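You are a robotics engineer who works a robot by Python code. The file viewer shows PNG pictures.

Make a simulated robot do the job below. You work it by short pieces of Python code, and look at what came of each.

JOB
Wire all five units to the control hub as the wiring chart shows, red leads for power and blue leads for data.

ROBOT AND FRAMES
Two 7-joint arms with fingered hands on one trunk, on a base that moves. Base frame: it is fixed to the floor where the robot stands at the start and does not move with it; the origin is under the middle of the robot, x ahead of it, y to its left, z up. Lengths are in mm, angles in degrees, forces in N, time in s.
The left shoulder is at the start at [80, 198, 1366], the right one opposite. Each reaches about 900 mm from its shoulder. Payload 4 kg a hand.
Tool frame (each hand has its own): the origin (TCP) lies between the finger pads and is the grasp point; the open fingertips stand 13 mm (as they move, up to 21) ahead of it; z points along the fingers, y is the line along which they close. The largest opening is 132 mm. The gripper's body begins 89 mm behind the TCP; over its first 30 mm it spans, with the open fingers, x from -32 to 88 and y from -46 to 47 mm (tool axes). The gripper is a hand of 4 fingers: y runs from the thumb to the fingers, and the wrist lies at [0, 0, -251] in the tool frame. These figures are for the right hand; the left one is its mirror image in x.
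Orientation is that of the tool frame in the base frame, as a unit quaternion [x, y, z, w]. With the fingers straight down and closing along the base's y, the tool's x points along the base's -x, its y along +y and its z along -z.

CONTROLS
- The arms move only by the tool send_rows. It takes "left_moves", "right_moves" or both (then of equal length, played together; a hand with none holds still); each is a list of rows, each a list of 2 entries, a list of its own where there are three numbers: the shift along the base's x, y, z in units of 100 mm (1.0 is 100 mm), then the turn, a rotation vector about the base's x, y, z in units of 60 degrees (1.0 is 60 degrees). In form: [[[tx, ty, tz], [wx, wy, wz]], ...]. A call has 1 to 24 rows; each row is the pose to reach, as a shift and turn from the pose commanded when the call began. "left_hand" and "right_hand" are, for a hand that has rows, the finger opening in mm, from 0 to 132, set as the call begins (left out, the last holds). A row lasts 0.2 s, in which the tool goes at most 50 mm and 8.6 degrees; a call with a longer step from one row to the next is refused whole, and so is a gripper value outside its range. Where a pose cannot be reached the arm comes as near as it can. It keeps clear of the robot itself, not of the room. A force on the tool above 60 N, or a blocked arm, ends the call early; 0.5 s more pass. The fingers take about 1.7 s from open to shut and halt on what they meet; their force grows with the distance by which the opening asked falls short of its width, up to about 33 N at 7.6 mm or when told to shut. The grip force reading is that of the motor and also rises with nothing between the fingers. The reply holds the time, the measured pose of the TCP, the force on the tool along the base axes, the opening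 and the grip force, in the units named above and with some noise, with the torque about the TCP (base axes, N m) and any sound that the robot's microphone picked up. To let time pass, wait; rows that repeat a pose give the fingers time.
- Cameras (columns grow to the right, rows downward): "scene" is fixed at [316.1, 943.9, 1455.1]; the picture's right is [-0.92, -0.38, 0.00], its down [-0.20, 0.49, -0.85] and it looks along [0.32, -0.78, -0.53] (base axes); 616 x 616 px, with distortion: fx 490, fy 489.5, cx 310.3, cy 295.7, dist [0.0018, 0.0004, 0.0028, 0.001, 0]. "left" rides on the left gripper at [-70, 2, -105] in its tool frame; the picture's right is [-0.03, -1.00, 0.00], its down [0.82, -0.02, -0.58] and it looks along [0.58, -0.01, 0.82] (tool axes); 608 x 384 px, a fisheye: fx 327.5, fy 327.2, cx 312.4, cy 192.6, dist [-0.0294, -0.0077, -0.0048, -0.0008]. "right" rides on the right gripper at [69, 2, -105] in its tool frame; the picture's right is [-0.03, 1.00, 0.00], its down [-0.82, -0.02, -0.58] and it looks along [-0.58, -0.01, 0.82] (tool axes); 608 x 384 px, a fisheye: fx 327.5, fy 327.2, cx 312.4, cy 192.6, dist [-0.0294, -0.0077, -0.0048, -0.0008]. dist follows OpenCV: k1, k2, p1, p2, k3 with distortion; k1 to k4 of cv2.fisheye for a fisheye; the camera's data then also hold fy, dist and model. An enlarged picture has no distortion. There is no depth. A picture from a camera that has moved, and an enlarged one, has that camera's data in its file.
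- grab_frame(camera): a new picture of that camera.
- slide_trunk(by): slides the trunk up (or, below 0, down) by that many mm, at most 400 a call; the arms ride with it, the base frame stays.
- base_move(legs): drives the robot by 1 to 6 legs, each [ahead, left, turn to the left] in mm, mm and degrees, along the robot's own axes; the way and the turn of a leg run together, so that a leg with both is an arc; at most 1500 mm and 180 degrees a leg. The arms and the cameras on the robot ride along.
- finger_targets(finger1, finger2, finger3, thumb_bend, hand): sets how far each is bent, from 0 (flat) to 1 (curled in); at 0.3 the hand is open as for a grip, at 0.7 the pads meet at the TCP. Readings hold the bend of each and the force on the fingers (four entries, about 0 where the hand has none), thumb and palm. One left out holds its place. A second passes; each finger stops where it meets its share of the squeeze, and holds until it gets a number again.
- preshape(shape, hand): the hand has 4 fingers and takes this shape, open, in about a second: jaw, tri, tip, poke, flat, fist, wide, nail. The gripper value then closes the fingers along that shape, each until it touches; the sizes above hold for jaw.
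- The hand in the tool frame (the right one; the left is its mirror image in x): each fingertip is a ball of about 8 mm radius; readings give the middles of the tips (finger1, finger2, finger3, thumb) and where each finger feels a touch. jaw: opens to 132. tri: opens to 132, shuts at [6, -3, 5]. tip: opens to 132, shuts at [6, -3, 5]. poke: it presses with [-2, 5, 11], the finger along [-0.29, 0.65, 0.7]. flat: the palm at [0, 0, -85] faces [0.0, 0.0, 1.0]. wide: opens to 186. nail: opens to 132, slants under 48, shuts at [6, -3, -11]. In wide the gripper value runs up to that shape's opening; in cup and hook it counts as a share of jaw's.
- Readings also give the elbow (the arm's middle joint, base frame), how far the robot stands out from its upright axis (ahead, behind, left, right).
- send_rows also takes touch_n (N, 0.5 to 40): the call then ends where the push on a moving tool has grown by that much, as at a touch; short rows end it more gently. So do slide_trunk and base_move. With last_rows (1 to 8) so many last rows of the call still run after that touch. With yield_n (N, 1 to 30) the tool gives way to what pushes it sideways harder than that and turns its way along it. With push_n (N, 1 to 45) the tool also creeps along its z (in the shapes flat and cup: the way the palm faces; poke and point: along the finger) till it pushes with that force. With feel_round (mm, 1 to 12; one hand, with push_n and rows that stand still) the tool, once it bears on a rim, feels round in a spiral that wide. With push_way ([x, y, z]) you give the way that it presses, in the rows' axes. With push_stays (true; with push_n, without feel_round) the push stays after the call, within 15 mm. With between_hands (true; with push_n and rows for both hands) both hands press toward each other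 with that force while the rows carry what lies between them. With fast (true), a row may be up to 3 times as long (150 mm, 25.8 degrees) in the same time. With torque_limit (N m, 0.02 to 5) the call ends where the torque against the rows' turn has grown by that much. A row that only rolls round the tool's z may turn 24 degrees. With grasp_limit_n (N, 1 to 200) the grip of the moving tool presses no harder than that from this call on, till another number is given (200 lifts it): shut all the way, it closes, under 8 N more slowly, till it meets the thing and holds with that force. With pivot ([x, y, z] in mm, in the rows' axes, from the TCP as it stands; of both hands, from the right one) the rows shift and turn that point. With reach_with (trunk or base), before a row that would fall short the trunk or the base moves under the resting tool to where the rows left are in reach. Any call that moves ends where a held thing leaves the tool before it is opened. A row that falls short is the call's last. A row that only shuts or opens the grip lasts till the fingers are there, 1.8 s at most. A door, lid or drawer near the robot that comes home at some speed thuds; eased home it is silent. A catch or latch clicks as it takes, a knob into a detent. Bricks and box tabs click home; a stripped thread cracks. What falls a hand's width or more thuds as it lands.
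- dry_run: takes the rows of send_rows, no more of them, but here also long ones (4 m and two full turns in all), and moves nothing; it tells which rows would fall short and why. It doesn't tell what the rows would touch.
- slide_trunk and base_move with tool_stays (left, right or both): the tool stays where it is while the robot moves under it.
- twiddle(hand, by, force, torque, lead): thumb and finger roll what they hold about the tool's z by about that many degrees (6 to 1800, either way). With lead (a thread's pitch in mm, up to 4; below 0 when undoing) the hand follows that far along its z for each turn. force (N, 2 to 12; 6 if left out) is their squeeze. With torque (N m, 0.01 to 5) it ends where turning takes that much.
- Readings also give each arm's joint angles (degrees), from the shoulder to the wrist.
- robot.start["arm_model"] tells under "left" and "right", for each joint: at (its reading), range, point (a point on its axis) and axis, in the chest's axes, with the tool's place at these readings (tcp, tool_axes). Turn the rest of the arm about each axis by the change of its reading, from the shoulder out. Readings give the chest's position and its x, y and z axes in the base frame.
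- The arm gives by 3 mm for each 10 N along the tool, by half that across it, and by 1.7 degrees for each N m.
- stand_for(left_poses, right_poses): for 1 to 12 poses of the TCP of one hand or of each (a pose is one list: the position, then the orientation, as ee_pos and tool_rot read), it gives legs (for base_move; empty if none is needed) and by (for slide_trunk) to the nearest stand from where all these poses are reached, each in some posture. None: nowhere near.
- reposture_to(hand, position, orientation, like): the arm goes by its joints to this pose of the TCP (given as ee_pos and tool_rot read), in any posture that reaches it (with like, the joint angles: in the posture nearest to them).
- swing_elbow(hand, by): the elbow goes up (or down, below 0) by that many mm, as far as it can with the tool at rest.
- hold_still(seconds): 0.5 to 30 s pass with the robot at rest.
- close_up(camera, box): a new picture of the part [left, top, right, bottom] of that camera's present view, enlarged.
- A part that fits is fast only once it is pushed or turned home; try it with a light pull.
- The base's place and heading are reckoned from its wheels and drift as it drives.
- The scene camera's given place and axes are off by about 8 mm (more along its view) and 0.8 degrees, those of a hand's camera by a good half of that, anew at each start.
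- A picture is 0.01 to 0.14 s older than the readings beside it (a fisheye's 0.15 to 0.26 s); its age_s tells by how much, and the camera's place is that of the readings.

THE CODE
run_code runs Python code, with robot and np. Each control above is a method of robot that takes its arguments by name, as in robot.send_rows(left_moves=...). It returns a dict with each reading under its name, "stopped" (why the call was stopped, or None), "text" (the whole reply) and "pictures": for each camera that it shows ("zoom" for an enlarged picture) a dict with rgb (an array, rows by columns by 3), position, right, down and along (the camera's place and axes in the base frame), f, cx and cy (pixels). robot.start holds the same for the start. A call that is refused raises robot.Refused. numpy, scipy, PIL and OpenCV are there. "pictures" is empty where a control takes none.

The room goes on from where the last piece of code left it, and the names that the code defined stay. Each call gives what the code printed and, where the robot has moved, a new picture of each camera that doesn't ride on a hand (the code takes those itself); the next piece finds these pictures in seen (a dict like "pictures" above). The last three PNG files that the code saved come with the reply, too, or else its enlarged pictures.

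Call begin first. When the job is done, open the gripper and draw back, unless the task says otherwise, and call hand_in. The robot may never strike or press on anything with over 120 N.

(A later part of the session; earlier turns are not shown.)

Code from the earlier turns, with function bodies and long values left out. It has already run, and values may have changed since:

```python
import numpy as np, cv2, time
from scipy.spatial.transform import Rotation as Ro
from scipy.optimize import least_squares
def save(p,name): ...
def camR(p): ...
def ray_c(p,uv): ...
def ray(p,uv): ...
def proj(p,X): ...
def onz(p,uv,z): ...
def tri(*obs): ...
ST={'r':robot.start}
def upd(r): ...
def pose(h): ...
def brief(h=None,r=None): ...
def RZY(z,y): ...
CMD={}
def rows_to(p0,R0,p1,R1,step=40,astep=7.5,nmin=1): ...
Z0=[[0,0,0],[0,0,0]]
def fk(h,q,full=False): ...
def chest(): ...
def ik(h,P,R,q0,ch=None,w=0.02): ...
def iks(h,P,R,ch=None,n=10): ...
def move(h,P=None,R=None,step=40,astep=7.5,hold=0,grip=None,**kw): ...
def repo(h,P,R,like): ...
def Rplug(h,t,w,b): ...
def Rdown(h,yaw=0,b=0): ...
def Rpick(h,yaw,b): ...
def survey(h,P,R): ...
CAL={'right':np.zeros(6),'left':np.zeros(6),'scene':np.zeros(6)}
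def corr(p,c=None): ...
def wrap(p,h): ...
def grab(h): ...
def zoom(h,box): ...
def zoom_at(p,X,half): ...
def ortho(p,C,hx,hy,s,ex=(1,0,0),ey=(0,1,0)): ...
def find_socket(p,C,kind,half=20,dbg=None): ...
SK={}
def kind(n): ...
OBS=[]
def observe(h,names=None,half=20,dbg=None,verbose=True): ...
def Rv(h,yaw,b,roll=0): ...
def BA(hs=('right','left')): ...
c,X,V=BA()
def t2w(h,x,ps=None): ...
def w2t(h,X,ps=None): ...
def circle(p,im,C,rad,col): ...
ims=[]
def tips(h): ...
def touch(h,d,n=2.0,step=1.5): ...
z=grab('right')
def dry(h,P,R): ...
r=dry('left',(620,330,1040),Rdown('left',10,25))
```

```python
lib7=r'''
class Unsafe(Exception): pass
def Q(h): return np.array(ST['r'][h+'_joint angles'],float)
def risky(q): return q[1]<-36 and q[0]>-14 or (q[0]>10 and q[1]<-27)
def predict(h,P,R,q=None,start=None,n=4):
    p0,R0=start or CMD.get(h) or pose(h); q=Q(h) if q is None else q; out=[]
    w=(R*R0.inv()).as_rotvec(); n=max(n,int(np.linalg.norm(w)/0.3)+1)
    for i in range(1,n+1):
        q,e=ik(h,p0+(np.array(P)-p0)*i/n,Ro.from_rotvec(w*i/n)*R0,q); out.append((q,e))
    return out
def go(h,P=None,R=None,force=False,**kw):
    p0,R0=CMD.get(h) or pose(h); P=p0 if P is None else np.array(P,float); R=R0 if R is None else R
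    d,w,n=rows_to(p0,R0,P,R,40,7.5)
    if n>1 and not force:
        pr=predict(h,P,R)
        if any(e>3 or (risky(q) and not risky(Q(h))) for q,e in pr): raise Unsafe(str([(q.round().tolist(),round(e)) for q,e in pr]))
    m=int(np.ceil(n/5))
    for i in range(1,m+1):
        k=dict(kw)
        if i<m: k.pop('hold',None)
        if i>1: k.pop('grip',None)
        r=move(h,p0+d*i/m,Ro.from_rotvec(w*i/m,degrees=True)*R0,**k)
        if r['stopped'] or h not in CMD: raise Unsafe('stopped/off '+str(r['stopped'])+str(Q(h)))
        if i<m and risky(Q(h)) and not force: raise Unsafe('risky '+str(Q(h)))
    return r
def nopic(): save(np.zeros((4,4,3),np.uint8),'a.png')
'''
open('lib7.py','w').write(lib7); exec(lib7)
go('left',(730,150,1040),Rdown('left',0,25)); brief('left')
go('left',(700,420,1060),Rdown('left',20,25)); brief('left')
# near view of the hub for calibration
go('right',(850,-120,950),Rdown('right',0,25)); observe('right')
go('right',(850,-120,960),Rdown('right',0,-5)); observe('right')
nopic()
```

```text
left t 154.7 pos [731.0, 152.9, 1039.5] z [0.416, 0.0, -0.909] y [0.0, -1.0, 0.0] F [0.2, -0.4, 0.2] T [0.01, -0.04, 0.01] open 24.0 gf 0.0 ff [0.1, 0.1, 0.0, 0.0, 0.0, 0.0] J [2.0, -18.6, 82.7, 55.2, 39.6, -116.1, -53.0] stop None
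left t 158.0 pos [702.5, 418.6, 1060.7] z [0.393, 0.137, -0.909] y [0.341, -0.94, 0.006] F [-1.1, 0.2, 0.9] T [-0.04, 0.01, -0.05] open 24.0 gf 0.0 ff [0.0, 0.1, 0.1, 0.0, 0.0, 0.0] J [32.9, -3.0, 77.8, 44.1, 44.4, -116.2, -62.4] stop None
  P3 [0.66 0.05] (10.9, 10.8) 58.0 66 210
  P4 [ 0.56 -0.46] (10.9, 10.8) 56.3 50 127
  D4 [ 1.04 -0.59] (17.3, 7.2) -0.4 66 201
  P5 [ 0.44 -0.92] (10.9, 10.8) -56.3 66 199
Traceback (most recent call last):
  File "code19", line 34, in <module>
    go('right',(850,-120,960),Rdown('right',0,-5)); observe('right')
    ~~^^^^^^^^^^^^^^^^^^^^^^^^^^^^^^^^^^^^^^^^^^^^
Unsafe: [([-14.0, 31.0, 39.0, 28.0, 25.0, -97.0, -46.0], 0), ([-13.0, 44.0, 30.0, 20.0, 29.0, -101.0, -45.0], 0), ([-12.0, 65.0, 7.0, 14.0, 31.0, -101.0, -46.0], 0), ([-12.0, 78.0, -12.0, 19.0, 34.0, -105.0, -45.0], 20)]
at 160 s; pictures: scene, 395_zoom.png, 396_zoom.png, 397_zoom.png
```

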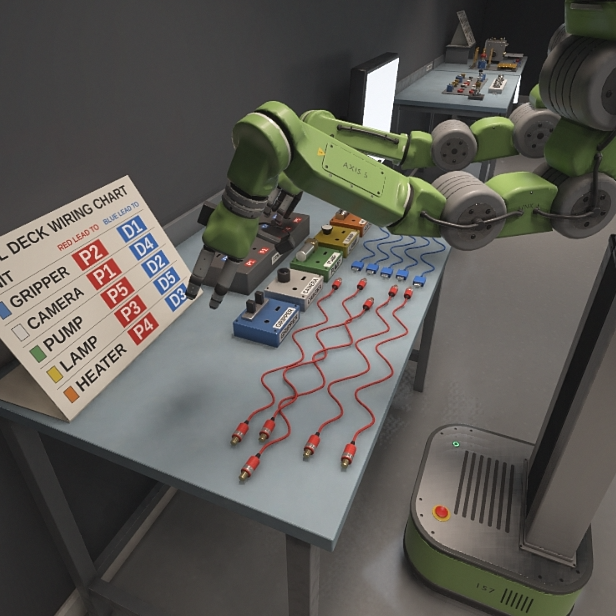

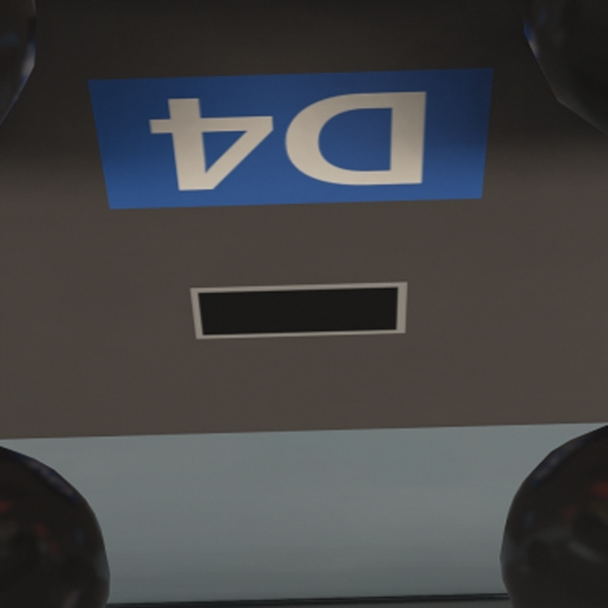

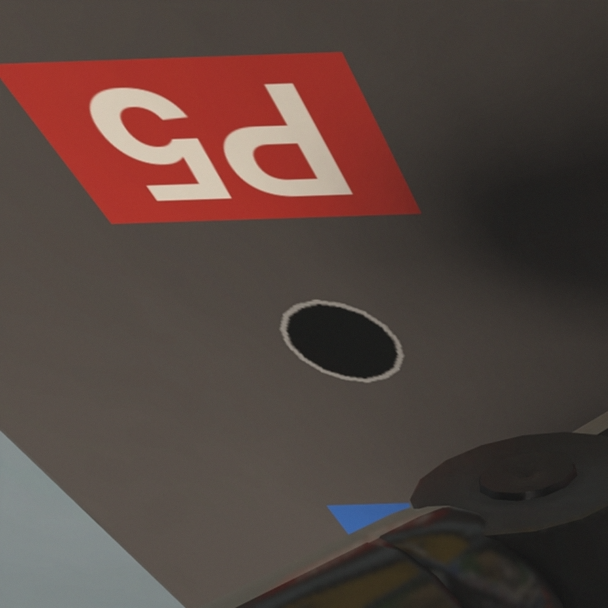

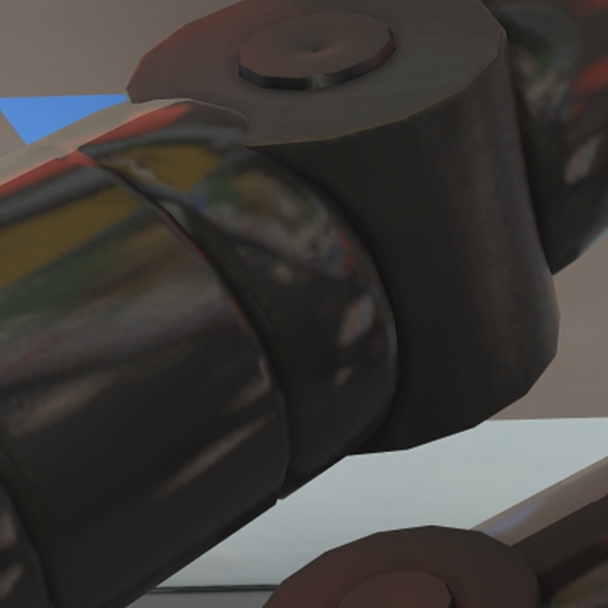

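```python
nopic()
go('right',(680,-190,940),Rdown('right',0,25)); observe('right')
go('right',(690,-190,950),Rdown('right',0,-10)); observe('right')
def BA(hs=('right','left'),zh=910.3):
    names=[n for n in SK if sum(o['n']==n for o in OBS)>=2]; views=sorted({(o['h'],o['v']) for o in OBS})
    ob=[o for o in OBS if o['n'] in names]
    ni=np.array([names.index(o['n']) for o in ob]);vi=np.array([views.index((o['h'],o['v'])) for o in ob]);hi=np.array([hs.index(o['h']) for o in ob])
    R0=np.array([o['R0'] for o in ob]);p0=np.array([o['p0'] for o in ob]);d=np.array([o['d'] for o in ob])
    hub=np.array([len(n)==2 for n in names])
    def un(x): return x[:12].reshape(2,6),x[12:12+3*len(names)].reshape(-1,3),x[12+3*len(names):].reshape(-1,6)
    def f(x):
        c,X,V=un(x); cc=c[hi]+V[vi]
        dw=np.einsum('nij,nj->ni',R0,Ro.from_rotvec(cc[:,3:],degrees=True).apply(d)); o=p0+np.einsum('nij,nj->ni',R0,cc[:,:3])
        e=np.cross(X[ni]-o,dw)/0.1
        return np.r_[e.ravel(),(V/[.4,.4,.4,.1,.1,.1]).ravel(),(c/[5,5,5,.6,.6,.6]).ravel(),(X[hub,2]-zh)/0.3,(X[~hub,2]-X[~hub,2].mean())/0.1]
    s=least_squares(f,np.r_[np.zeros(12),np.array([SK[n] for n in names]).ravel(),np.zeros(6*len(views))])
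    c,X,V=un(s.x); print('rms',np.sqrt(np.mean(s.fun[:3*len(ob)]**2)*1.5)*.1,s.cost); print(c); print('view sd',V.std(0))
    return c,dict(zip(names,X)),dict(zip(views,V))
c,X,V=BA(); CAL['right'],CAL['left']=c[0].copy(),c[1].copy(); SK.update(X)
print({n:X[n].round(1).tolist() for n in X})
go('right',(600,-200,960),Rdown('right',0,0))
ims=[]
for h in ['right','left']:
    T=np.array([[18,20,5],[-18,20,5],[-18,-20,5],[18,-20,5.]])
    upd(robot.hold_still(seconds=0.5)); print(ST['r'][h+'_fingertips'])
    z=zoom(h,[220,90,400,270]); im=np.clip(z['rgb'].astype(float)*1.5,0,255).astype(np.uint8)
    for t in T: circle(z,im,t2w(h,t),8,(0,255,0))
    ims.append(im)
save(np.hstack(ims),'a.png')
```

```text
heatD [ 0.25 -0.12] (17.1, 7.1) -0.0 78 249
  heatP [ 0.32 -0.15] (10.9, 10.7) -57.5 74 243
  lampD [-0.    0.23] (17.2, 7.2) -0.4 42 123
  lampP [-0.58  0.05] (10.8, 9.7) 24.1 34 76
  pumpD [0.   0.89] (17.2, 7.1) -0.0 70 254
  P4 [-0.65 -0.53] (10.7, 10.6) 58.0 66 209
  P5 [-0.61 -0.27] (10.7, 10.6) -56.3 58 179
  heatD [-0.07  0.24] (17.1, 7.1) -0.0 70 254
  heatP [-0.12 -0.02] (10.8, 10.7) 57.3 62 200
  pumpD [-0.06 -0.44] (17.0, 7.0) -0.0 70 278
rms 0.03304060551627091 77.31832303623602
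[[ 0.06 -3.6   8.58  0.2  -0.11  0.36]
 [-3.54 -6.05 -4.62 -0.24  0.6   0.5 ]]
view sd [0.39 0.33 0.51 0.06 0.06 0.05]
{'P1': [847.4, 78.7, 910.2], 'D1': [909.5, 78.4, 910.4], 'P2': [847.3, 12.7, 910.2], 'D2': [909.4, 12.5, 910.3], 'P3': [847.2, -53.3, 910.2], 'D3': [909.3, -53.5, 910.3], 'P4': [847.1, -119.4, 910.1], 'D4': [909.1, -119.6, 910.3], 'P5': [846.9, -185.4, 910.1], 'D5': [909.0, -185.6, 910.3], 'heatD': [695.9, -347.7, 885.6], 'heatP': [695.9, -297.4, 885.7], 'lampD': [695.9, -212.2, 885.7], 'lampP': [695.9, -162.1, 885.7], 'pumpD': [696.3, -77.1, 885.6], 'pumpP': [696.3, -26.9, 885.7], 'camD': [696.7, 58.0, 885.7], 'camP': [696.6, 108.1, 885.7], 'gripD': [697.1, 193.0, 885.7], 'gripP': [697.1, 243.1, 885.7]}
[[18.4, 20.2, 5.1], [-17.6, 20.2, 5.0], [-17.9, -18.9, 5.0], [17.8, -20.2, 5.1]]
[[-18.7, 19.3, 5.4], [17.1, 20.4, 5.4], [18.7, -19.9, 4.8], [-18.2, -19.4, 5.0]]
at 166 s; pictures: scene, a.png
```

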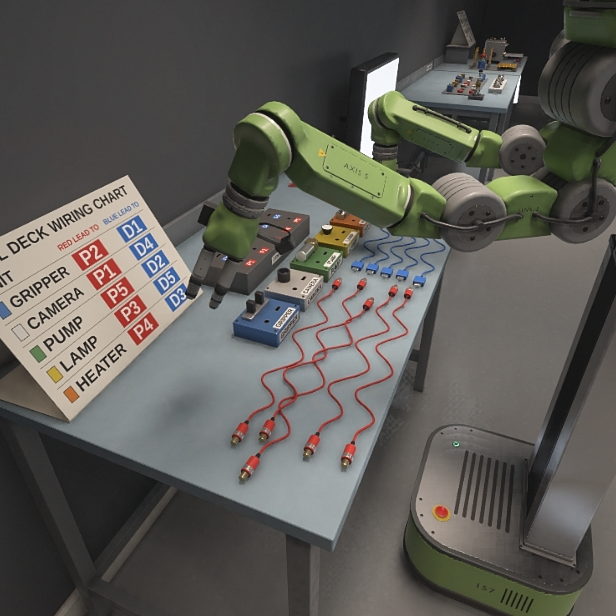

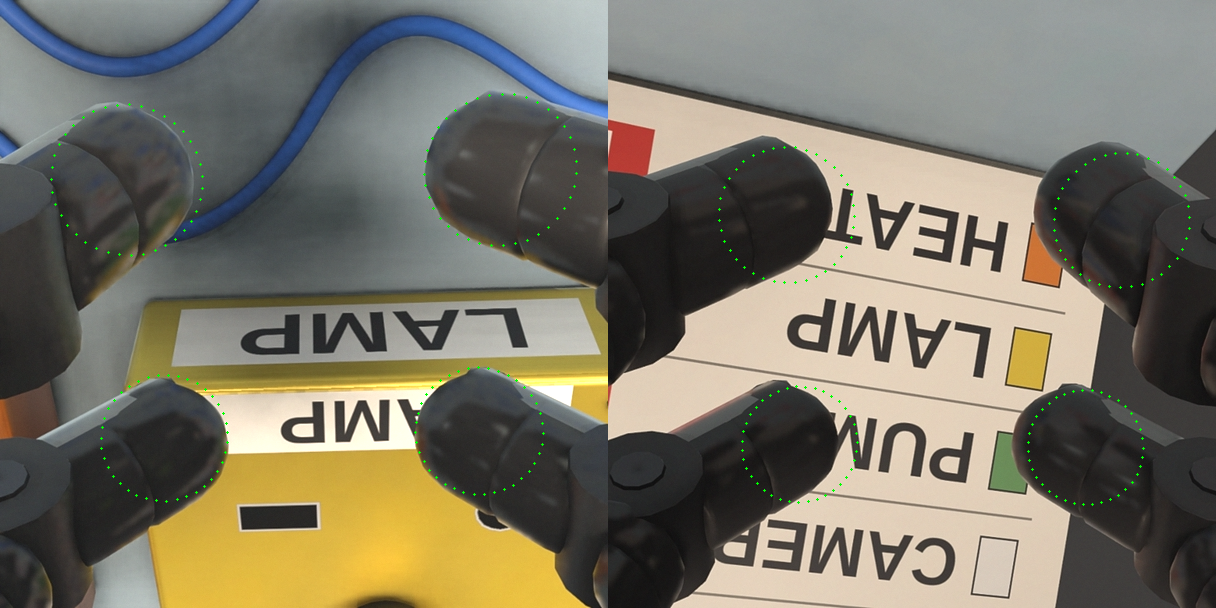

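```python
nopic()
go('right',(620,-60,950),Rdown('right',0,-5),grip=132); upd(robot.hold_still(seconds=1.5)); brief('right')
def gridim(im,C,hx,hy,s,step=20):
    im=np.ascontiguousarray(im)
    for x in np.arange(np.ceil((C[0]-hx)/step)*step,C[0]+hx,step):
        v=int(round((C[0]+hx-x)*s)); cv2.line(im,(0,v),(8,v),(255,255,0),1); cv2.putText(im,'%d'%x,(10,v+4),0,0.38,(255,255,0),1,cv2.LINE_AA)
    for y in np.arange(np.ceil((C[1]-hy)/step)*step,C[1]+hy,step):
        u=int(round((C[1]+hy-y)*s)); cv2.line(im,(u,0),(u,8),(255,255,0),1); cv2.putText(im,'%d'%y,(u-12,20),0,0.38,(255,255,0),1,cv2.LINE_AA)
    return im
p=grab('right'); save(p,'a.png')
A1=zoom_at(p,(580,-50,856),95); 
C=(580,-50,860); save(gridim(ortho(A1,C,75,85,4)[0],C,75,85,4),'b.png')
go('right',(560,-60,930),Rdown('right',0,15)); upd(robot.hold_still(seconds=0.6)); brief('right')
p=grab('right'); A2=zoom_at(p,(580,-50,856),95); save(gridim(ortho(A2,C,75,85,4)[0],C,75,85,4),'c.png')
```

```text
right t 169.1 pos [619.6, -58.5, 950.5] z [-0.084, 0.004, -0.996] y [0.002, 1.0, 0.004] F [0.3, -0.3, -0.2] T [-0.02, -0.02, 0.02] open 131.7 gf 0.0 ff [0.1, 0.0, 0.1, 0.0, 0.1, 0.0] J [-25.4, -7.0, 82.3, 27.4, 53.5, -135.9, -12.7] stop None
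right t 170.8 pos [558.6, -59.8, 928.6] z [0.258, -0.001, -0.966] y [0.004, 1.0, 0.001] F [-0.4, 0.1, -0.3] T [-0.03, 0.03, 0.01] open 131.7 gf 0.0 ff [0.1, 0.0, 0.0, 0.1, 0.1, 0.0] J [-36.2, -42.3, 84.9, 63.7, 29.4, -115.1, -16.9] stop None
at 171 s; pictures: scene, a.png, b.png, c.png
```

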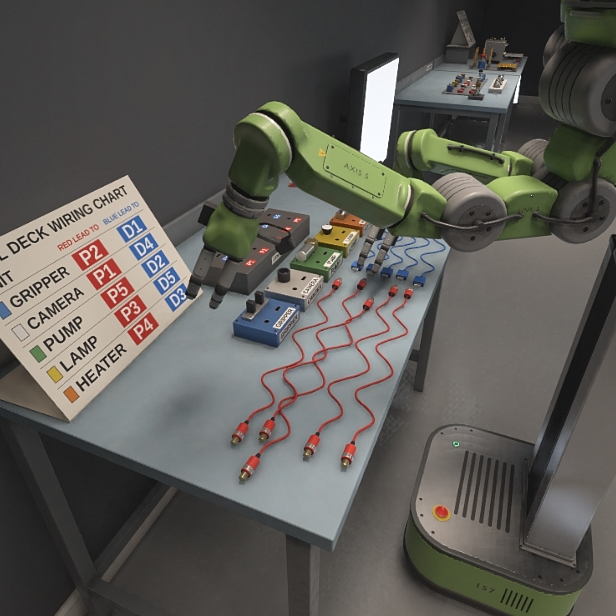

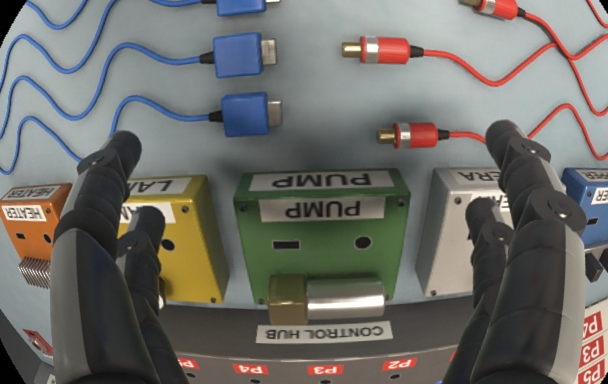

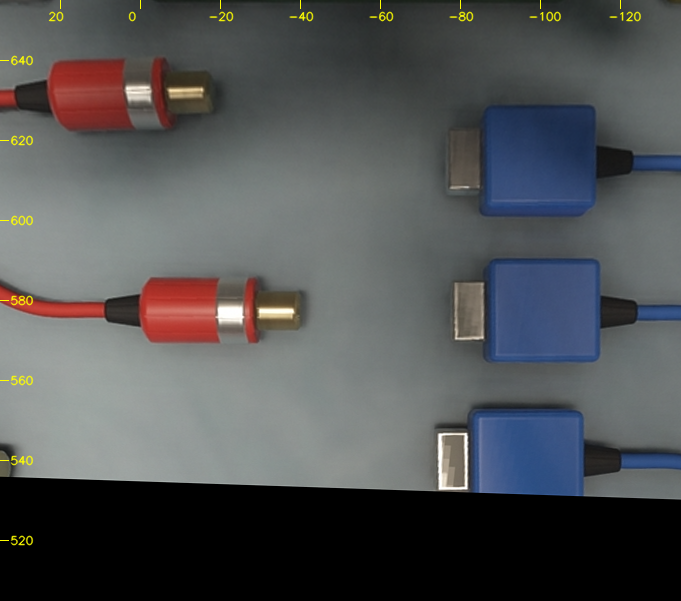

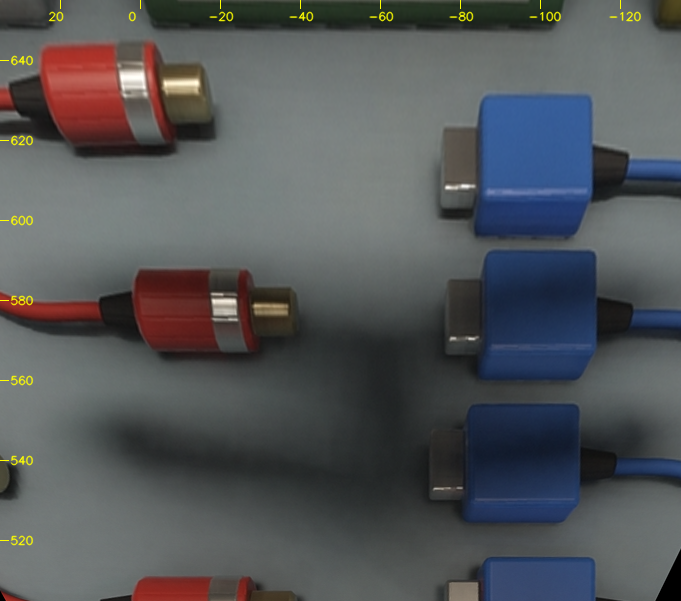

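```python
nopic()
lib8=r'''
def basepose(): return np.array(ST['r']['robot x, y, heading'],float)
def drive(x,y,hd=0.4,**kw):
    b=basepose(); a=np.radians(b[2]); d=np.array([x,y])-b[:2]
    leg=[d[0]*np.cos(a)+d[1]*np.sin(a),-d[0]*np.sin(a)+d[1]*np.cos(a),hd-b[2] if abs(hd-b[2])>1.5 else 0]
    r=upd(robot.base_move(legs=[[float(v) for v in leg]],**kw)); CMD.clear()
    print('base',r['robot x, y, heading'],r['stopped'])
    if r['stopped']: raise Unsafe(r['stopped'])
    return r
def still(t=0.6): return upd(robot.hold_still(seconds=t))
def fingers(h,**k):
    r=upd(robot.finger_targets(hand=h,**k)); return r
def grip(h,o,n=2,**kw):
    return upd(robot.send_rows(**{h+'_moves':[Z0]*n,h+'_hand':o},**kw))
'''
open('lib8.py','w').write(lib8); exec(lib8)
go('right',(600,-60,960),Rdown('right',0,15),grip=4)
drive(50,-230)
go('right',(480,-54,930),Rdown('right',0,10)); still(); brief('right')
p=grab('right'); save(p,'a.png'); print(tips('right'))
z=zoom_at(p,(460,-60,858),60); C=(470,-60,858); save(gridim(ortho(z,C,50,60,5)[0],C,50,60,5),'b.png')
```

```text
base [49.8, -216.4, 0.3] None
right t 176.4 pos [481.9, -55.3, 929.3] z [0.169, -0.002, -0.986] y [0.0, 1.0, -0.002] F [0.2, -0.9, -0.1] T [0.0, 0.03, 0.01] open 3.9 gf 0.0 ff [0.0, 0.1, 0.0, 0.0, 0.1, 0.0] J [-49.7, -2.3, 72.8, 30.6, 31.1, -116.3, -2.3] stop None
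[[464.89 -45.41 921.99]
 [500.08 -45.81 926.83]
 [500.53 -64.01 927.75]
 [464.74 -65.01 921.09]]
at 176 s; pictures: scene, a.png, b.png
```

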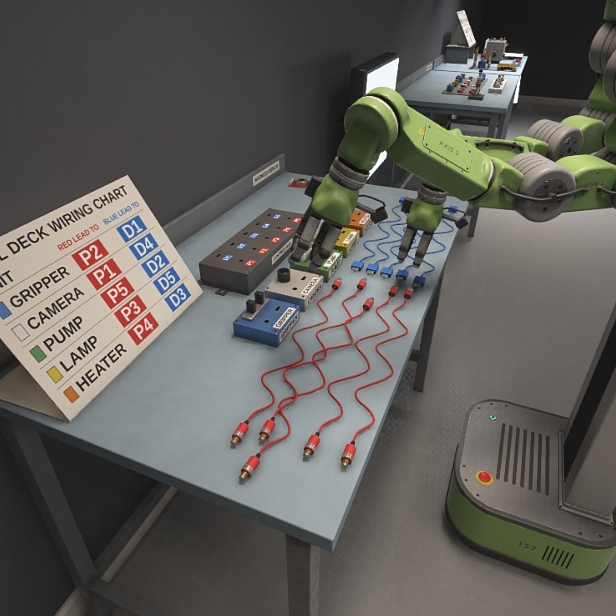

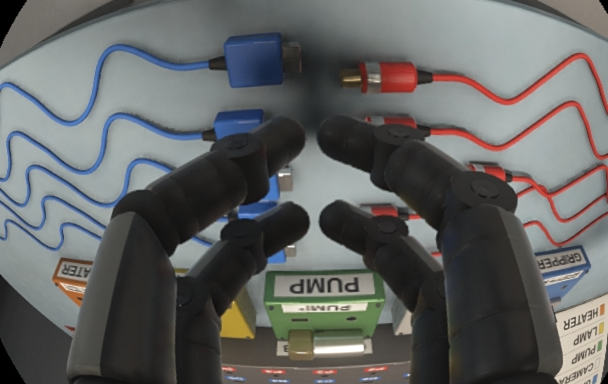

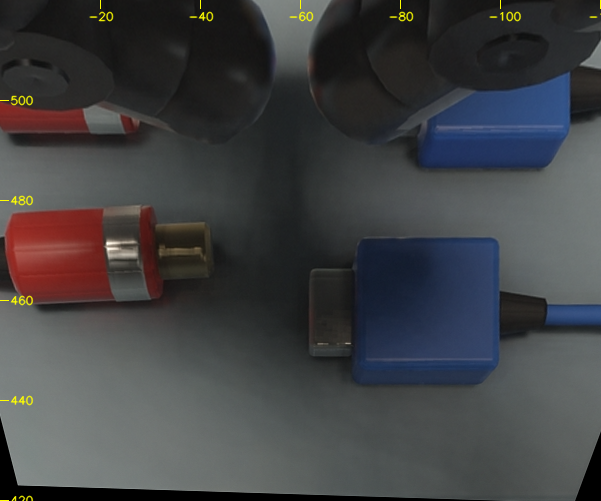

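```python
nopic()
VB=[];VR=[]
for P,R in [((490,-85,925),Rv('right',0,-12)),((465,-70,915),Rv('right',0,25)),((470,-75,925),Rv('right',55,20)),((470,-70,925),Rv('right',-50,15))]:
    go('right',P,R,grip=120); still(1.0); p=grab('right'); VB.append(zoom_at(p,(458,-85,858),30)); VR.append(zoom_at(p,(467,-18,858),32)); print(Q('right'))
save(np.vstack([np.hstack([v['rgb'] for v in VB[:2]]),np.hstack([v['rgb'] for v in VB[2:]])]),'a.png')
save(np.vstack([np.hstack([v['rgb'] for v in VR[:2]]),np.hstack([v['rgb'] for v in VR[2:]])]),'b.png')
```

```text
[ -38.8   15.8   65.2   11.7   53.  -127.5   -4.6]
[ -56.7  -19.1   75.9   43.8   12.2 -104.7   -1.4]
[ -43.2  -23.6   76.7   51.9   36.  -102.7  -69.3]
[ -53.3    4.7   75.2   14.4   26.5 -120.7   53.1]
at 190 s; pictures: scene, a.png, b.png
```

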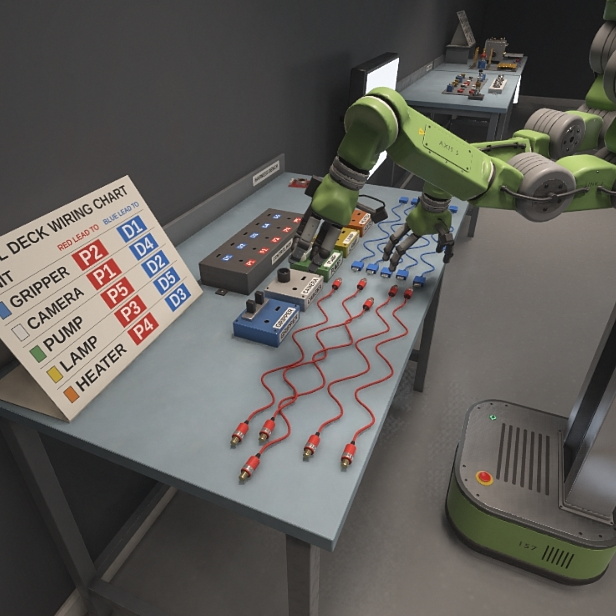

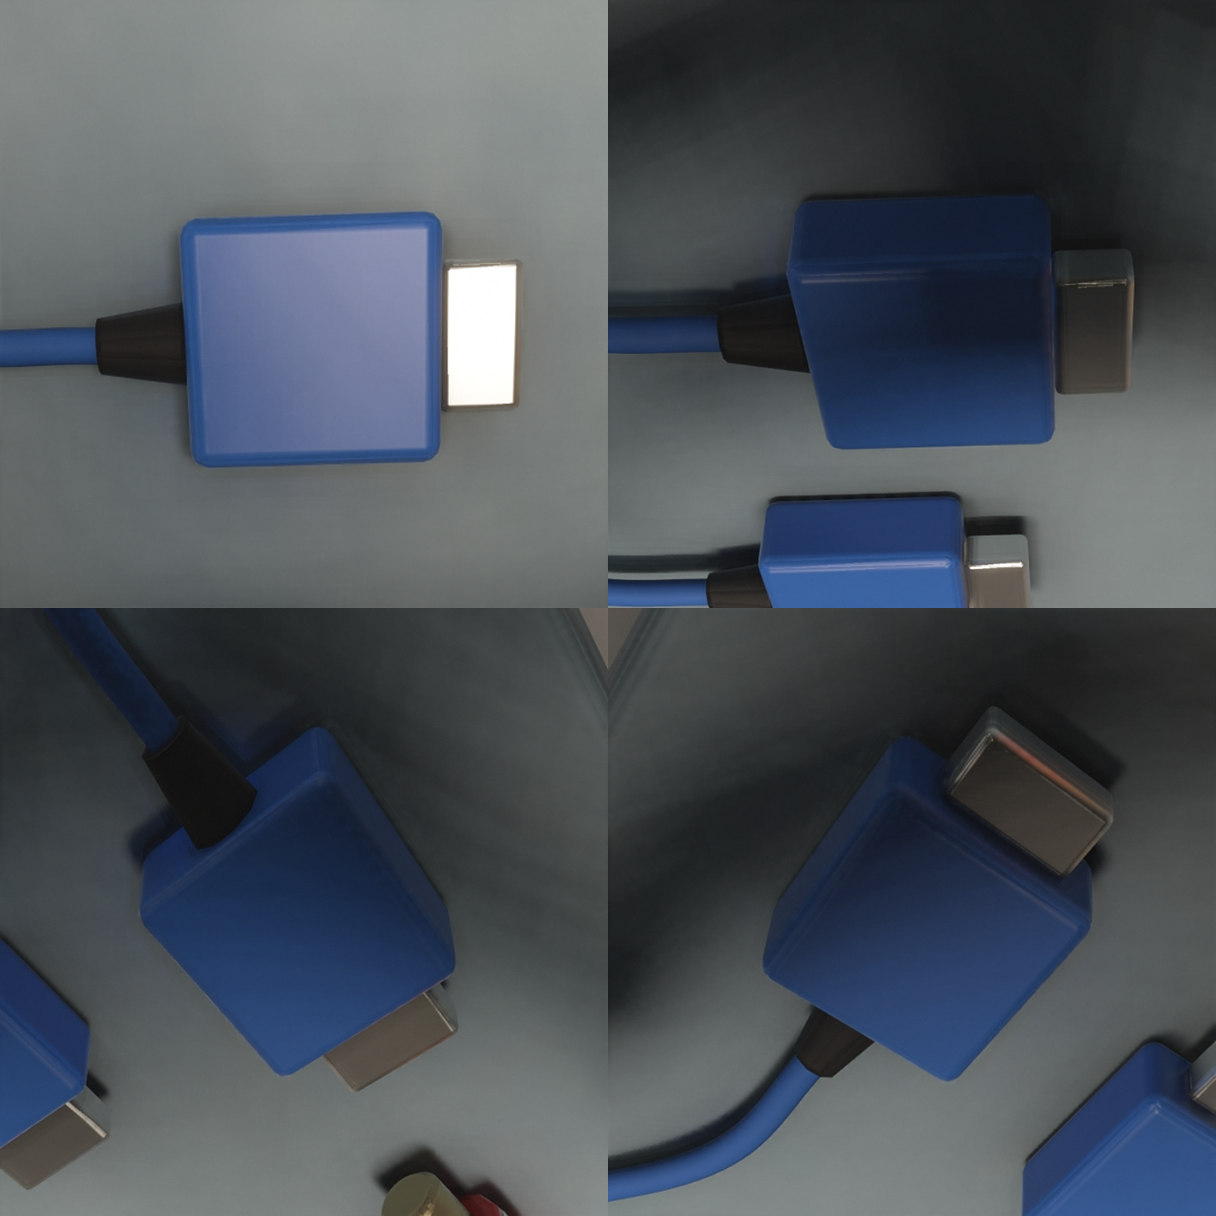

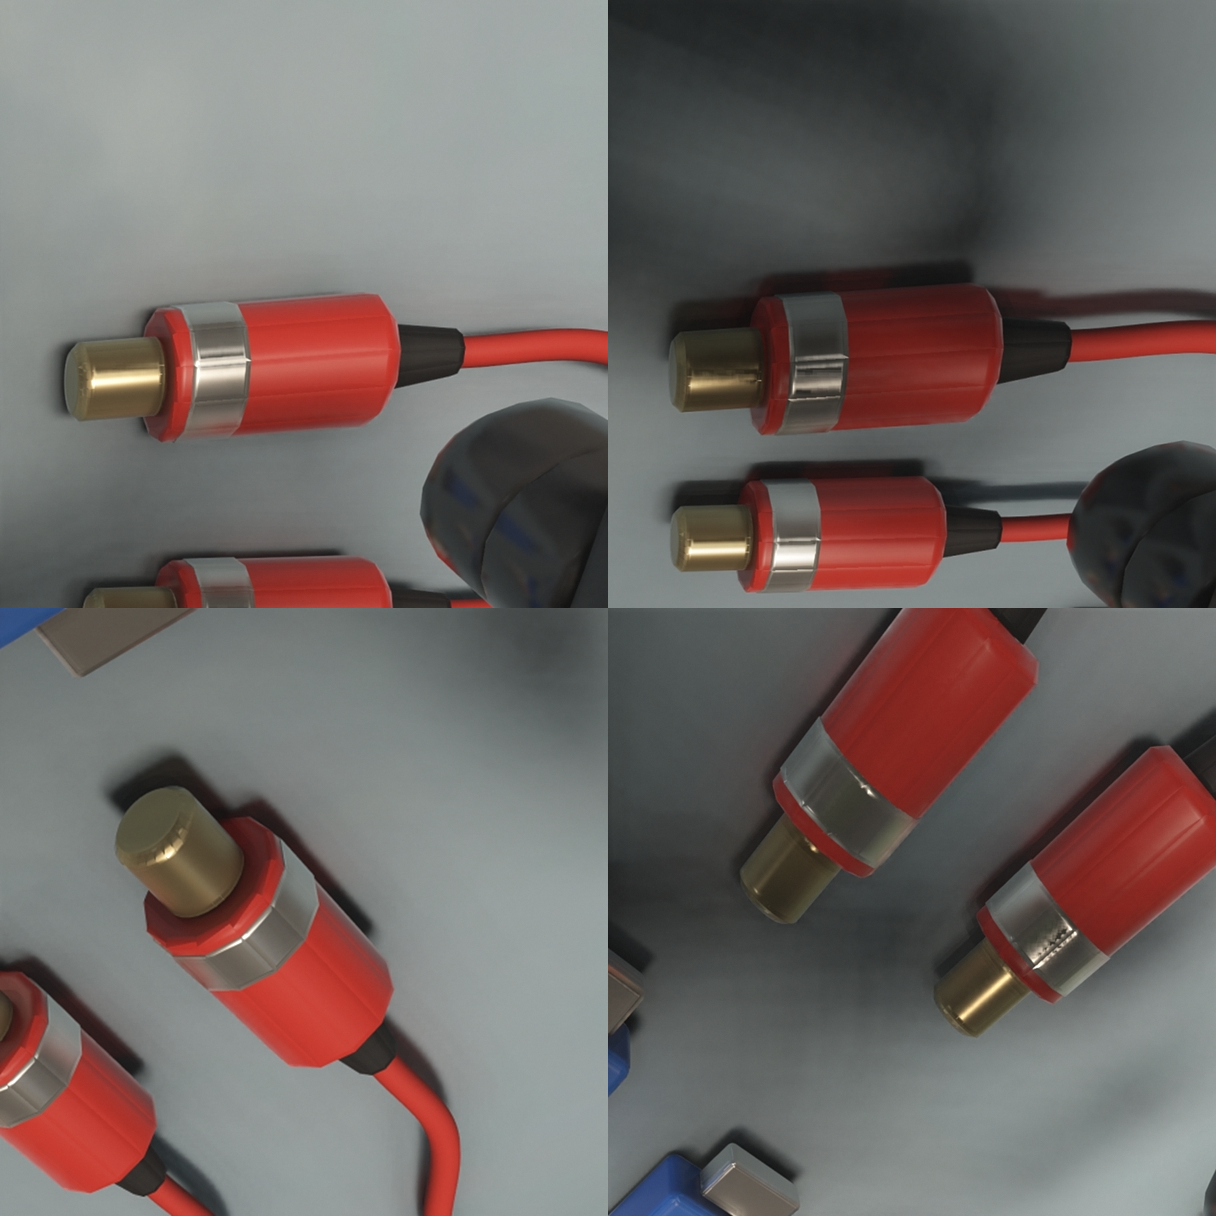

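```python
nopic()
lib9=r'''
from scipy.ndimage import map_coordinates, gaussian_filter1d
DIM={'b':np.array([28,25,12,1.8,8,15,5.5]),'r':np.array([28,8,2.5,9.5,1.5,11,4.7])}
_sp=np.array([[np.cos(a)*np.cos(b),np.cos(a)*np.sin(b),np.sin(a)] for a in np.radians([0,30,60,90]) for b in np.radians([0,30,60,90])])
def rbox(x0,x1,w,t,r):
    o=[]
    for sx in (-1,1):
        for sy in (-1,1):
            for sz in (-1,1):
                o.append(np.array([x1-r if sx>0 else x0+r,sy*(w/2-r),sz*(t/2-r)])+_sp*[sx,sy,sz]*r)
    return np.vstack(o)
_th=np.linspace(0,2*np.pi,48,endpoint=False)
def ring(s,r): return np.c_[np.full(48,s),r*np.cos(_th),r*np.sin(_th)]
def parts(k,D):
    if k=='b': return [rbox(-D[0],0,D[1],D[2],D[3]),rbox(0,D[4],D[5],D[6],0.7),np.vstack([ring(-D[0],4),ring(-D[0]-9,2.8)])]
    return [np.vstack([ring(0,D[1]-.7),ring(-.7,D[1]),ring(-D[0]+D[4],D[1]),ring(-D[0],D[1]-D[4])]),np.vstack([ring(0,D[6]),ring(D[5]-.8,D[6]),ring(D[5],D[6]-.8)]),np.vstack([ring(-D[0],4),ring(-D[0]-9,2.8)]),ring(-D[2],D[1]),ring(-D[3],D[1])]
def chans(p,k):
    if 'ch'+k not in p:
        im=cv2.GaussianBlur(p['rgb'].astype(np.float32),(0,0),0.9); R,G,B=im[...,0],im[...,1],im[...,2]
        p['ch'+k]=((B-R),(B+R+12),im) if k=='b' else ((R-G),(R+G+12),im)
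    return p['ch'+k]
def edge_samples(p,k,D,R,T,tip=True):
    PP=parts(k,D); U=[proj(p,R.apply(x)+T) for x in PP]; cam=R.inv().apply(p['position']-T); sc=p['f']/np.linalg.norm(cam)
    HI=[cv2.convexHull(u.astype(np.float32),returnPoints=False).ravel() for u in U[:3]]; HP=[U[i][HI[i]].astype(np.float32) for i in range(3)]
    ins=lambda j,u,m=0.4: cv2.pointPolygonTest(HP[j],(float(u[0]),float(u[1])),True)>-m*sc
    out=[]
    for j in ((0,1) if tip else (0,)):
        h=HI[j]; c=HP[j].mean(0); acc=0
        for a,b in zip(h,np.roll(h,-1)):
            e=U[j][b]-U[j][a]; L=np.linalg.norm(e)
            if L<1e-6: continue
            n=np.array([e[1],-e[0]])/L; n*=np.sign(n@(U[j][a]-c))
            while acc<L:
                f=acc/L; u=U[j][a]+e*f; x=PP[j][a]*(1-f)+PP[j][b]*f; acc+=0.7*sc
                if j==0:
                    if k=='r' and -D[3]-1<x[0]<-D[2]+.8: continue
                    if cam[0]>0 and ins(1,u): continue
                    if ins(2,u) and cam[0]<-D[0]: continue
                elif ins(0,u,0.8): continue
                out.append((j,a,b,f,u,n,0 if j==0 else 1))
            acc-=L
    if k=='r':
        for j,sg in ((3,-1),(4,1)):
            for a in range(48):
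                x=PP[j][a]; v=cam-x
                if (x[1:]@v[1:])/D[1]/np.linalg.norm(v)<0.3: continue
                e=U[j][(a+1)%48]-U[j][a-1]; n=np.array([e[1],-e[0]])/np.linalg.norm(e)
                n*=np.sign(n@(proj(p,R.apply(x+[sg,0,0])+T)-U[j][a])); out.append((j,a,a,0,U[j][a],n,0))
    return out,sc
def match(p,k,S,sc,rng):
    A,B,im=chans(p,k); H,W=A.shape; ts=np.arange(-rng*sc-4,rng*sc+4.01,0.5); out=[]
    for s in S:
        u=s[4]+ts[:,None]*s[5]
        if u.min()<1 or u[:,0].max()>W-2 or u[:,1].max()>H-2: continue
        if p.get('mask') is not None and p['mask'][int(s[4][1]),int(s[4][0])]: continue
        co=[u[:,1],u[:,0]]
        if s[6]==0:
            a=map_coordinates(A,co,order=1); nb=a/map_coordinates(B,co,order=1)
            g=np.r_[np.zeros(6),nb[:-12]-nb[12:],np.zeros(6)]*np.exp(-.5*(ts/(rng*sc))**2); i=g.argmax()
            if g[i]<0.10: continue
            ga=-np.gradient(gaussian_filter1d(a,1.5)); lo=max(i-8,1); i=lo+ga[lo:min(i+6,len(ga)-1)].argmax(); g=ga; wt=1
        else:
            c=np.array([map_coordinates(im[...,q],co,order=1) for q in range(3)]); c=np.log(c+25)
            g=np.linalg.norm(np.gradient(gaussian_filter1d(c,1.5,axis=1),axis=1),axis=0); g=g*np.exp(-.5*(ts/(rng*sc*.7))**2); i=1+g[1:-1].argmax(); wt=0.5
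            if g[i]<0.015: continue
        den=g[i-1]-2*g[i]+g[i+1]; d=np.clip(0.5*(g[i-1]-g[i+1])/den,-1,1) if den<0 else 0
        out.append(s[:4]+(s[4]+(ts[i]+0.5*d)*s[5],s[5],wt/sc))
    return out
def fitplug(pics,k,R,T,sig,rngs=(4,2.5,1.5,0.8,0.6),dims=False,pivot=-14,extra=None):
    """sig: prior sd of shift (plug axes, mm) and turn (deg) about a point on the axis"""
    D=DIM[k].copy(); x=np.zeros(6+(len(D) if dims else 0)); pv=np.array([pivot,0,0.]); sig=np.array(sig,float)
    def un(x):
        R2=R*Ro.from_rotvec(x[3:6],degrees=True); return R2,T+R.apply(pv+x[:3])-R2.apply(pv),(D+x[6:] if dims else D)
    for rng in rngs:
        R2,T2,D2=un(x); M=[]
        for p in pics:
            S,sc=edge_samples(p,k,D2,R2,T2,tip=rng<1.6); M.append(match(p,k,S,sc,rng))
        off=np.cumsum([0]+[len(q) for q in parts(k,D)])
        MM=[(p,np.array([off[s[0]]+s[1] for s in m]),np.array([off[s[0]]+s[2] for s in m]),np.array([s[3] for s in m])[:,None],np.array([s[4] for s in m]),np.array([s[5] for s in m]),np.array([s[6] for s in m])) for p,m in zip(pics,M) if len(m)>3]
        if not MM: return None
        PP0=np.vstack(parts(k,D))
        def res(x):
            R2,T2,D2=un(x); PP=np.vstack(parts(k,D2)) if dims else PP0
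            return np.concatenate([((proj(p,R2.apply(PP[a]*(1-f)+PP[b]*f)+T2)-u)*n).sum(1)*w for p,a,b,f,u,n,w in MM])
        s0=max(rng/5,0.12)
        def f(x):
            e=res(x)/s0; e=np.sign(e)*np.sqrt(np.log1p(e*e))*0.7
            return np.r_[e,x[:6]/sig,x[6:]/2]
        sol=least_squares(f,x,x_scale=np.r_[np.minimum(sig,1),np.ones(len(x)-6)],max_nfev=25); x=sol.x
    e=res(x); R2,T2,D2=un(x)
    return dict(R=R2,T=T2,D=D2,x=x,n=int((abs(e)<0.3).sum()),N=len(e),med=float(np.median(abs(e))),M=M,k=k)
def drawfit(p,F,gain=1.3):
    im=np.clip(p['rgb'].astype(float)*gain,0,255).astype(np.uint8)
    for s in edge_samples(p,F['k'],F['D'],F['R'],F['T'])[0]: cv2.circle(im,(int(round(s[4][0])),int(round(s[4][1]))),1,(0,255,0),-1)
    return im
def Ryaw(a): return Ro.from_euler('z',a,degrees=True)
def tile(ims,s=400,n=3):
    ims=[cv2.resize(i,(s,s),interpolation=cv2.INTER_AREA) for i in ims]
    n=min(n,len(ims))
    while len(ims)%n: ims.append(np.zeros_like(ims[0]))
    return np.vstack([np.hstack(ims[i:i+n]) for i in range(0,len(ims),n)])
'''
open('lib9.py','w').write(lib9); exec(lib9)
t0=time.time()
Fb=fitplug(VB,'b',Ryaw(90),np.array([457.5,-71,857.]),[5,5,5,3,3,10],rngs=(4,2.5,1.5,1.5,1,.8),dims=True); print(Fb['T'],Fb['R'].as_euler('ZYX',degrees=True),Fb['D'],Fb['n'],Fb['N'],Fb['med'],time.time()-t0)
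Fr=fitplug(VR,'r',Ryaw(-90),np.array([469,-31,858.]),[5,5,5,.1,3,10],rngs=(4,2.5,1.5,1.5,1,.8),dims=True); print(Fr['T'],Fr['R'].as_euler('ZYX',degrees=True),Fr['D'],Fr['n'],Fr['N'],Fr['med'])
save(tile([drawfit(p,Fb) for p in VB]+[drawfit(p,Fr) for p in VR],330,4),'a.png')
```

```text
[458.88 -70.16 854.93] [89.96 -0.3   0.61] [27.73 25.07 12.2  -0.37  8.33 14.04  9.4 ] 477 688 0.10938094286877918 4.362685203552246
[470.37 -30.57 857.15] [-86.54   0.2    0.  ] [27.69  8.81  1.95  9.05  0.88 10.35  5.06] 362 551 0.19179056236709266
at 190 s; pictures: a.png
```

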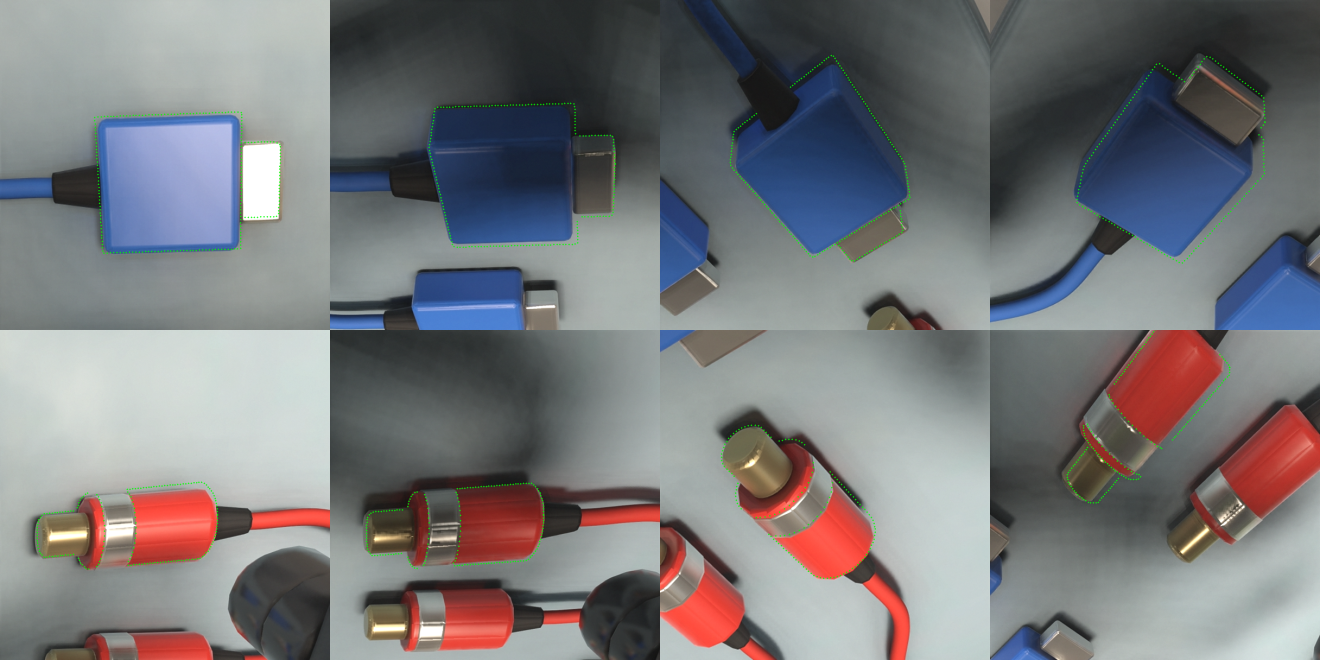

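```python
nopic()
DIM={'b':np.array([28,25,12,1.5,8.3,15,5.5]),'r':np.array([28,8,2.3,9.2,1.3,10.5,4.8])}
for k,VV,R_,T_,sg in (('b',VB,Ryaw(90),np.array([458.5,-70.5,856.]),[3,3,1e-3,1e-3,1e-3,3]),('r',VR,Ryaw(-90),np.array([469.5,-31,858.]),[3,3,1e-3,1e-3,1e-3,3])):
    for it in range(3):
        W=[]
        for p in VV:
            F=fitplug([p],k,R_,T_,sg); q=dict(p); q['position']=p['position']+(T_-F['T']); W.append(q)
            if it==2: print(F['T']-T_,F['x'][5].round(2),F['n'],F['N'])
        F=fitplug(W,k,R_,T_,[1,1,1,.3,.3,1],rngs=(1,.8,.6),dims=True); DIM[k]=F['D']; print(k,F['T'],F['D'],F['n'],F['N'],F['med'])
    if k=='b': ims=[drawfit(p,F) for p in W]
    else: ims+=[drawfit(p,F) for p in W]
save(tile(ims,330,4),'a.png')
```

```text
b [458.88 -70.58 856.11] [27.89 25.87 12.81  1.87  8.44 14.37  7.83] 785 786 0.05674148453116101
b [458.48 -70.5  856.05] [27.87 25.85 12.92  1.82  8.46 14.4   7.9 ] 786 786 0.04524244593506586
[ 0.81  0.38 -0.  ] -0.26 214 214
[-0.77 -0.47  0.  ] 0.04 192 192
[0.06 0.35 0.  ] -0.11 205 205
[-1.28  0.45 -0.  ] 0.0 175 175
b [458.49 -70.5  856.04] [27.87 25.84 12.92  1.81  8.45 14.4   7.93] 786 787 0.043545342024997956
r [469.51 -30.89 857.8 ] [27.99  8.21  2.    9.09  1.27 10.9   5.01] 587 674 0.0879700510340618
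r [469.51 -30.98 857.92] [27.93  8.34  1.98  9.07  1.37 10.91  4.99] 650 672 0.0460163362415105
[ 1.29  0.3  -0.  ] 2.35 177 178
[-0.42 -0.06  0.  ] 2.53 167 168
[0.64 0.65 0.  ] 2.62 127 142
[-0.85  0.44 -0.  ] 2.81 182 183
r [469.48 -31.01 858.  ] [27.91  8.36  1.98  9.07  1.37 10.9   4.99] 659 670 0.04874948134048607
at 190 s; pictures: a.png
```

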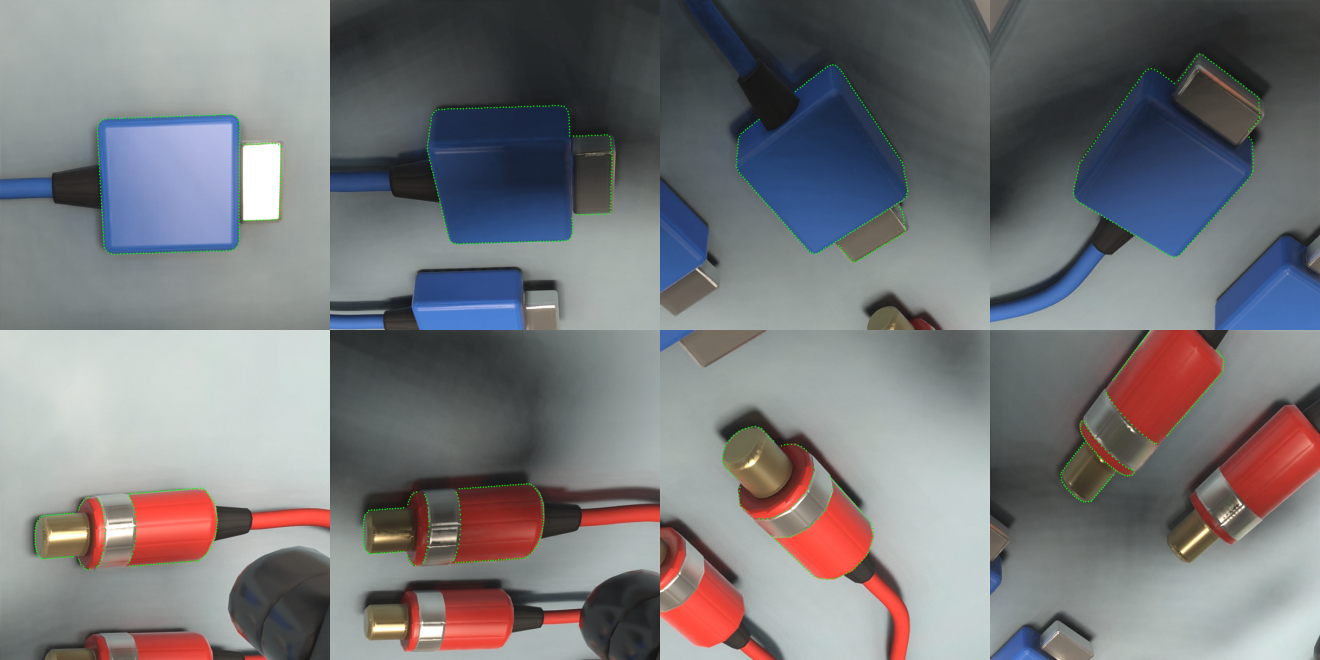

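```python
nopic()
DIM['b']=np.array([27.9,25.9,12.95,1.8,8.4,15.8,5.8]); DIM['r']=np.array([28,8.37,2.0,9.1,1.37,10.95,5.0])
ims=[]
for p in VB[1::2]:
    F=fitplug([p],'b',Ryaw(90),np.array([458.5,-70.5,856.]),[3,3,1e-3,1e-3,1e-3,3],rngs=(4,2.5,1.7,1.7))
    im=drawfit(p,F,1.6); u=proj(p,F['T']+[0,4,0]).astype(int); ims.append(im[max(u[1]-130,0):u[1]+130,u[0]-130:u[0]+130])
save(tile(ims,500,2),'a.png')
Rp=Rpick('right',90,35)
go('right',(470,-90,990),Rdown('right',40,25),grip=60)
for q,e in predict('right',(460,-110,950),Rp): print(q.round(),round(e))
```

```text
[ -42.  -32.   91.   51.   38. -108.  -39.] 0
[ -38.  -29.   92.   46.   46. -111.  -27.] 0
[ -34.  -28.   92.   43.   53. -112.  -16.] 0
[ -31.  -28.   92.   40.   60. -111.   -5.] 0
[ -27.  -29.   92.   38.   66. -109.    4.] 0
[ -24.  -31.   92.   37.   71. -106.   12.] 0
[ -21.  -34.   92.   37.   75. -101.   20.] 0
[-18. -38.  92.  38.  78. -96.  28.] 0
[-17. -43.  92.  39.  81. -90.  35.] 0
at 194 s; pictures: scene, a.png
```

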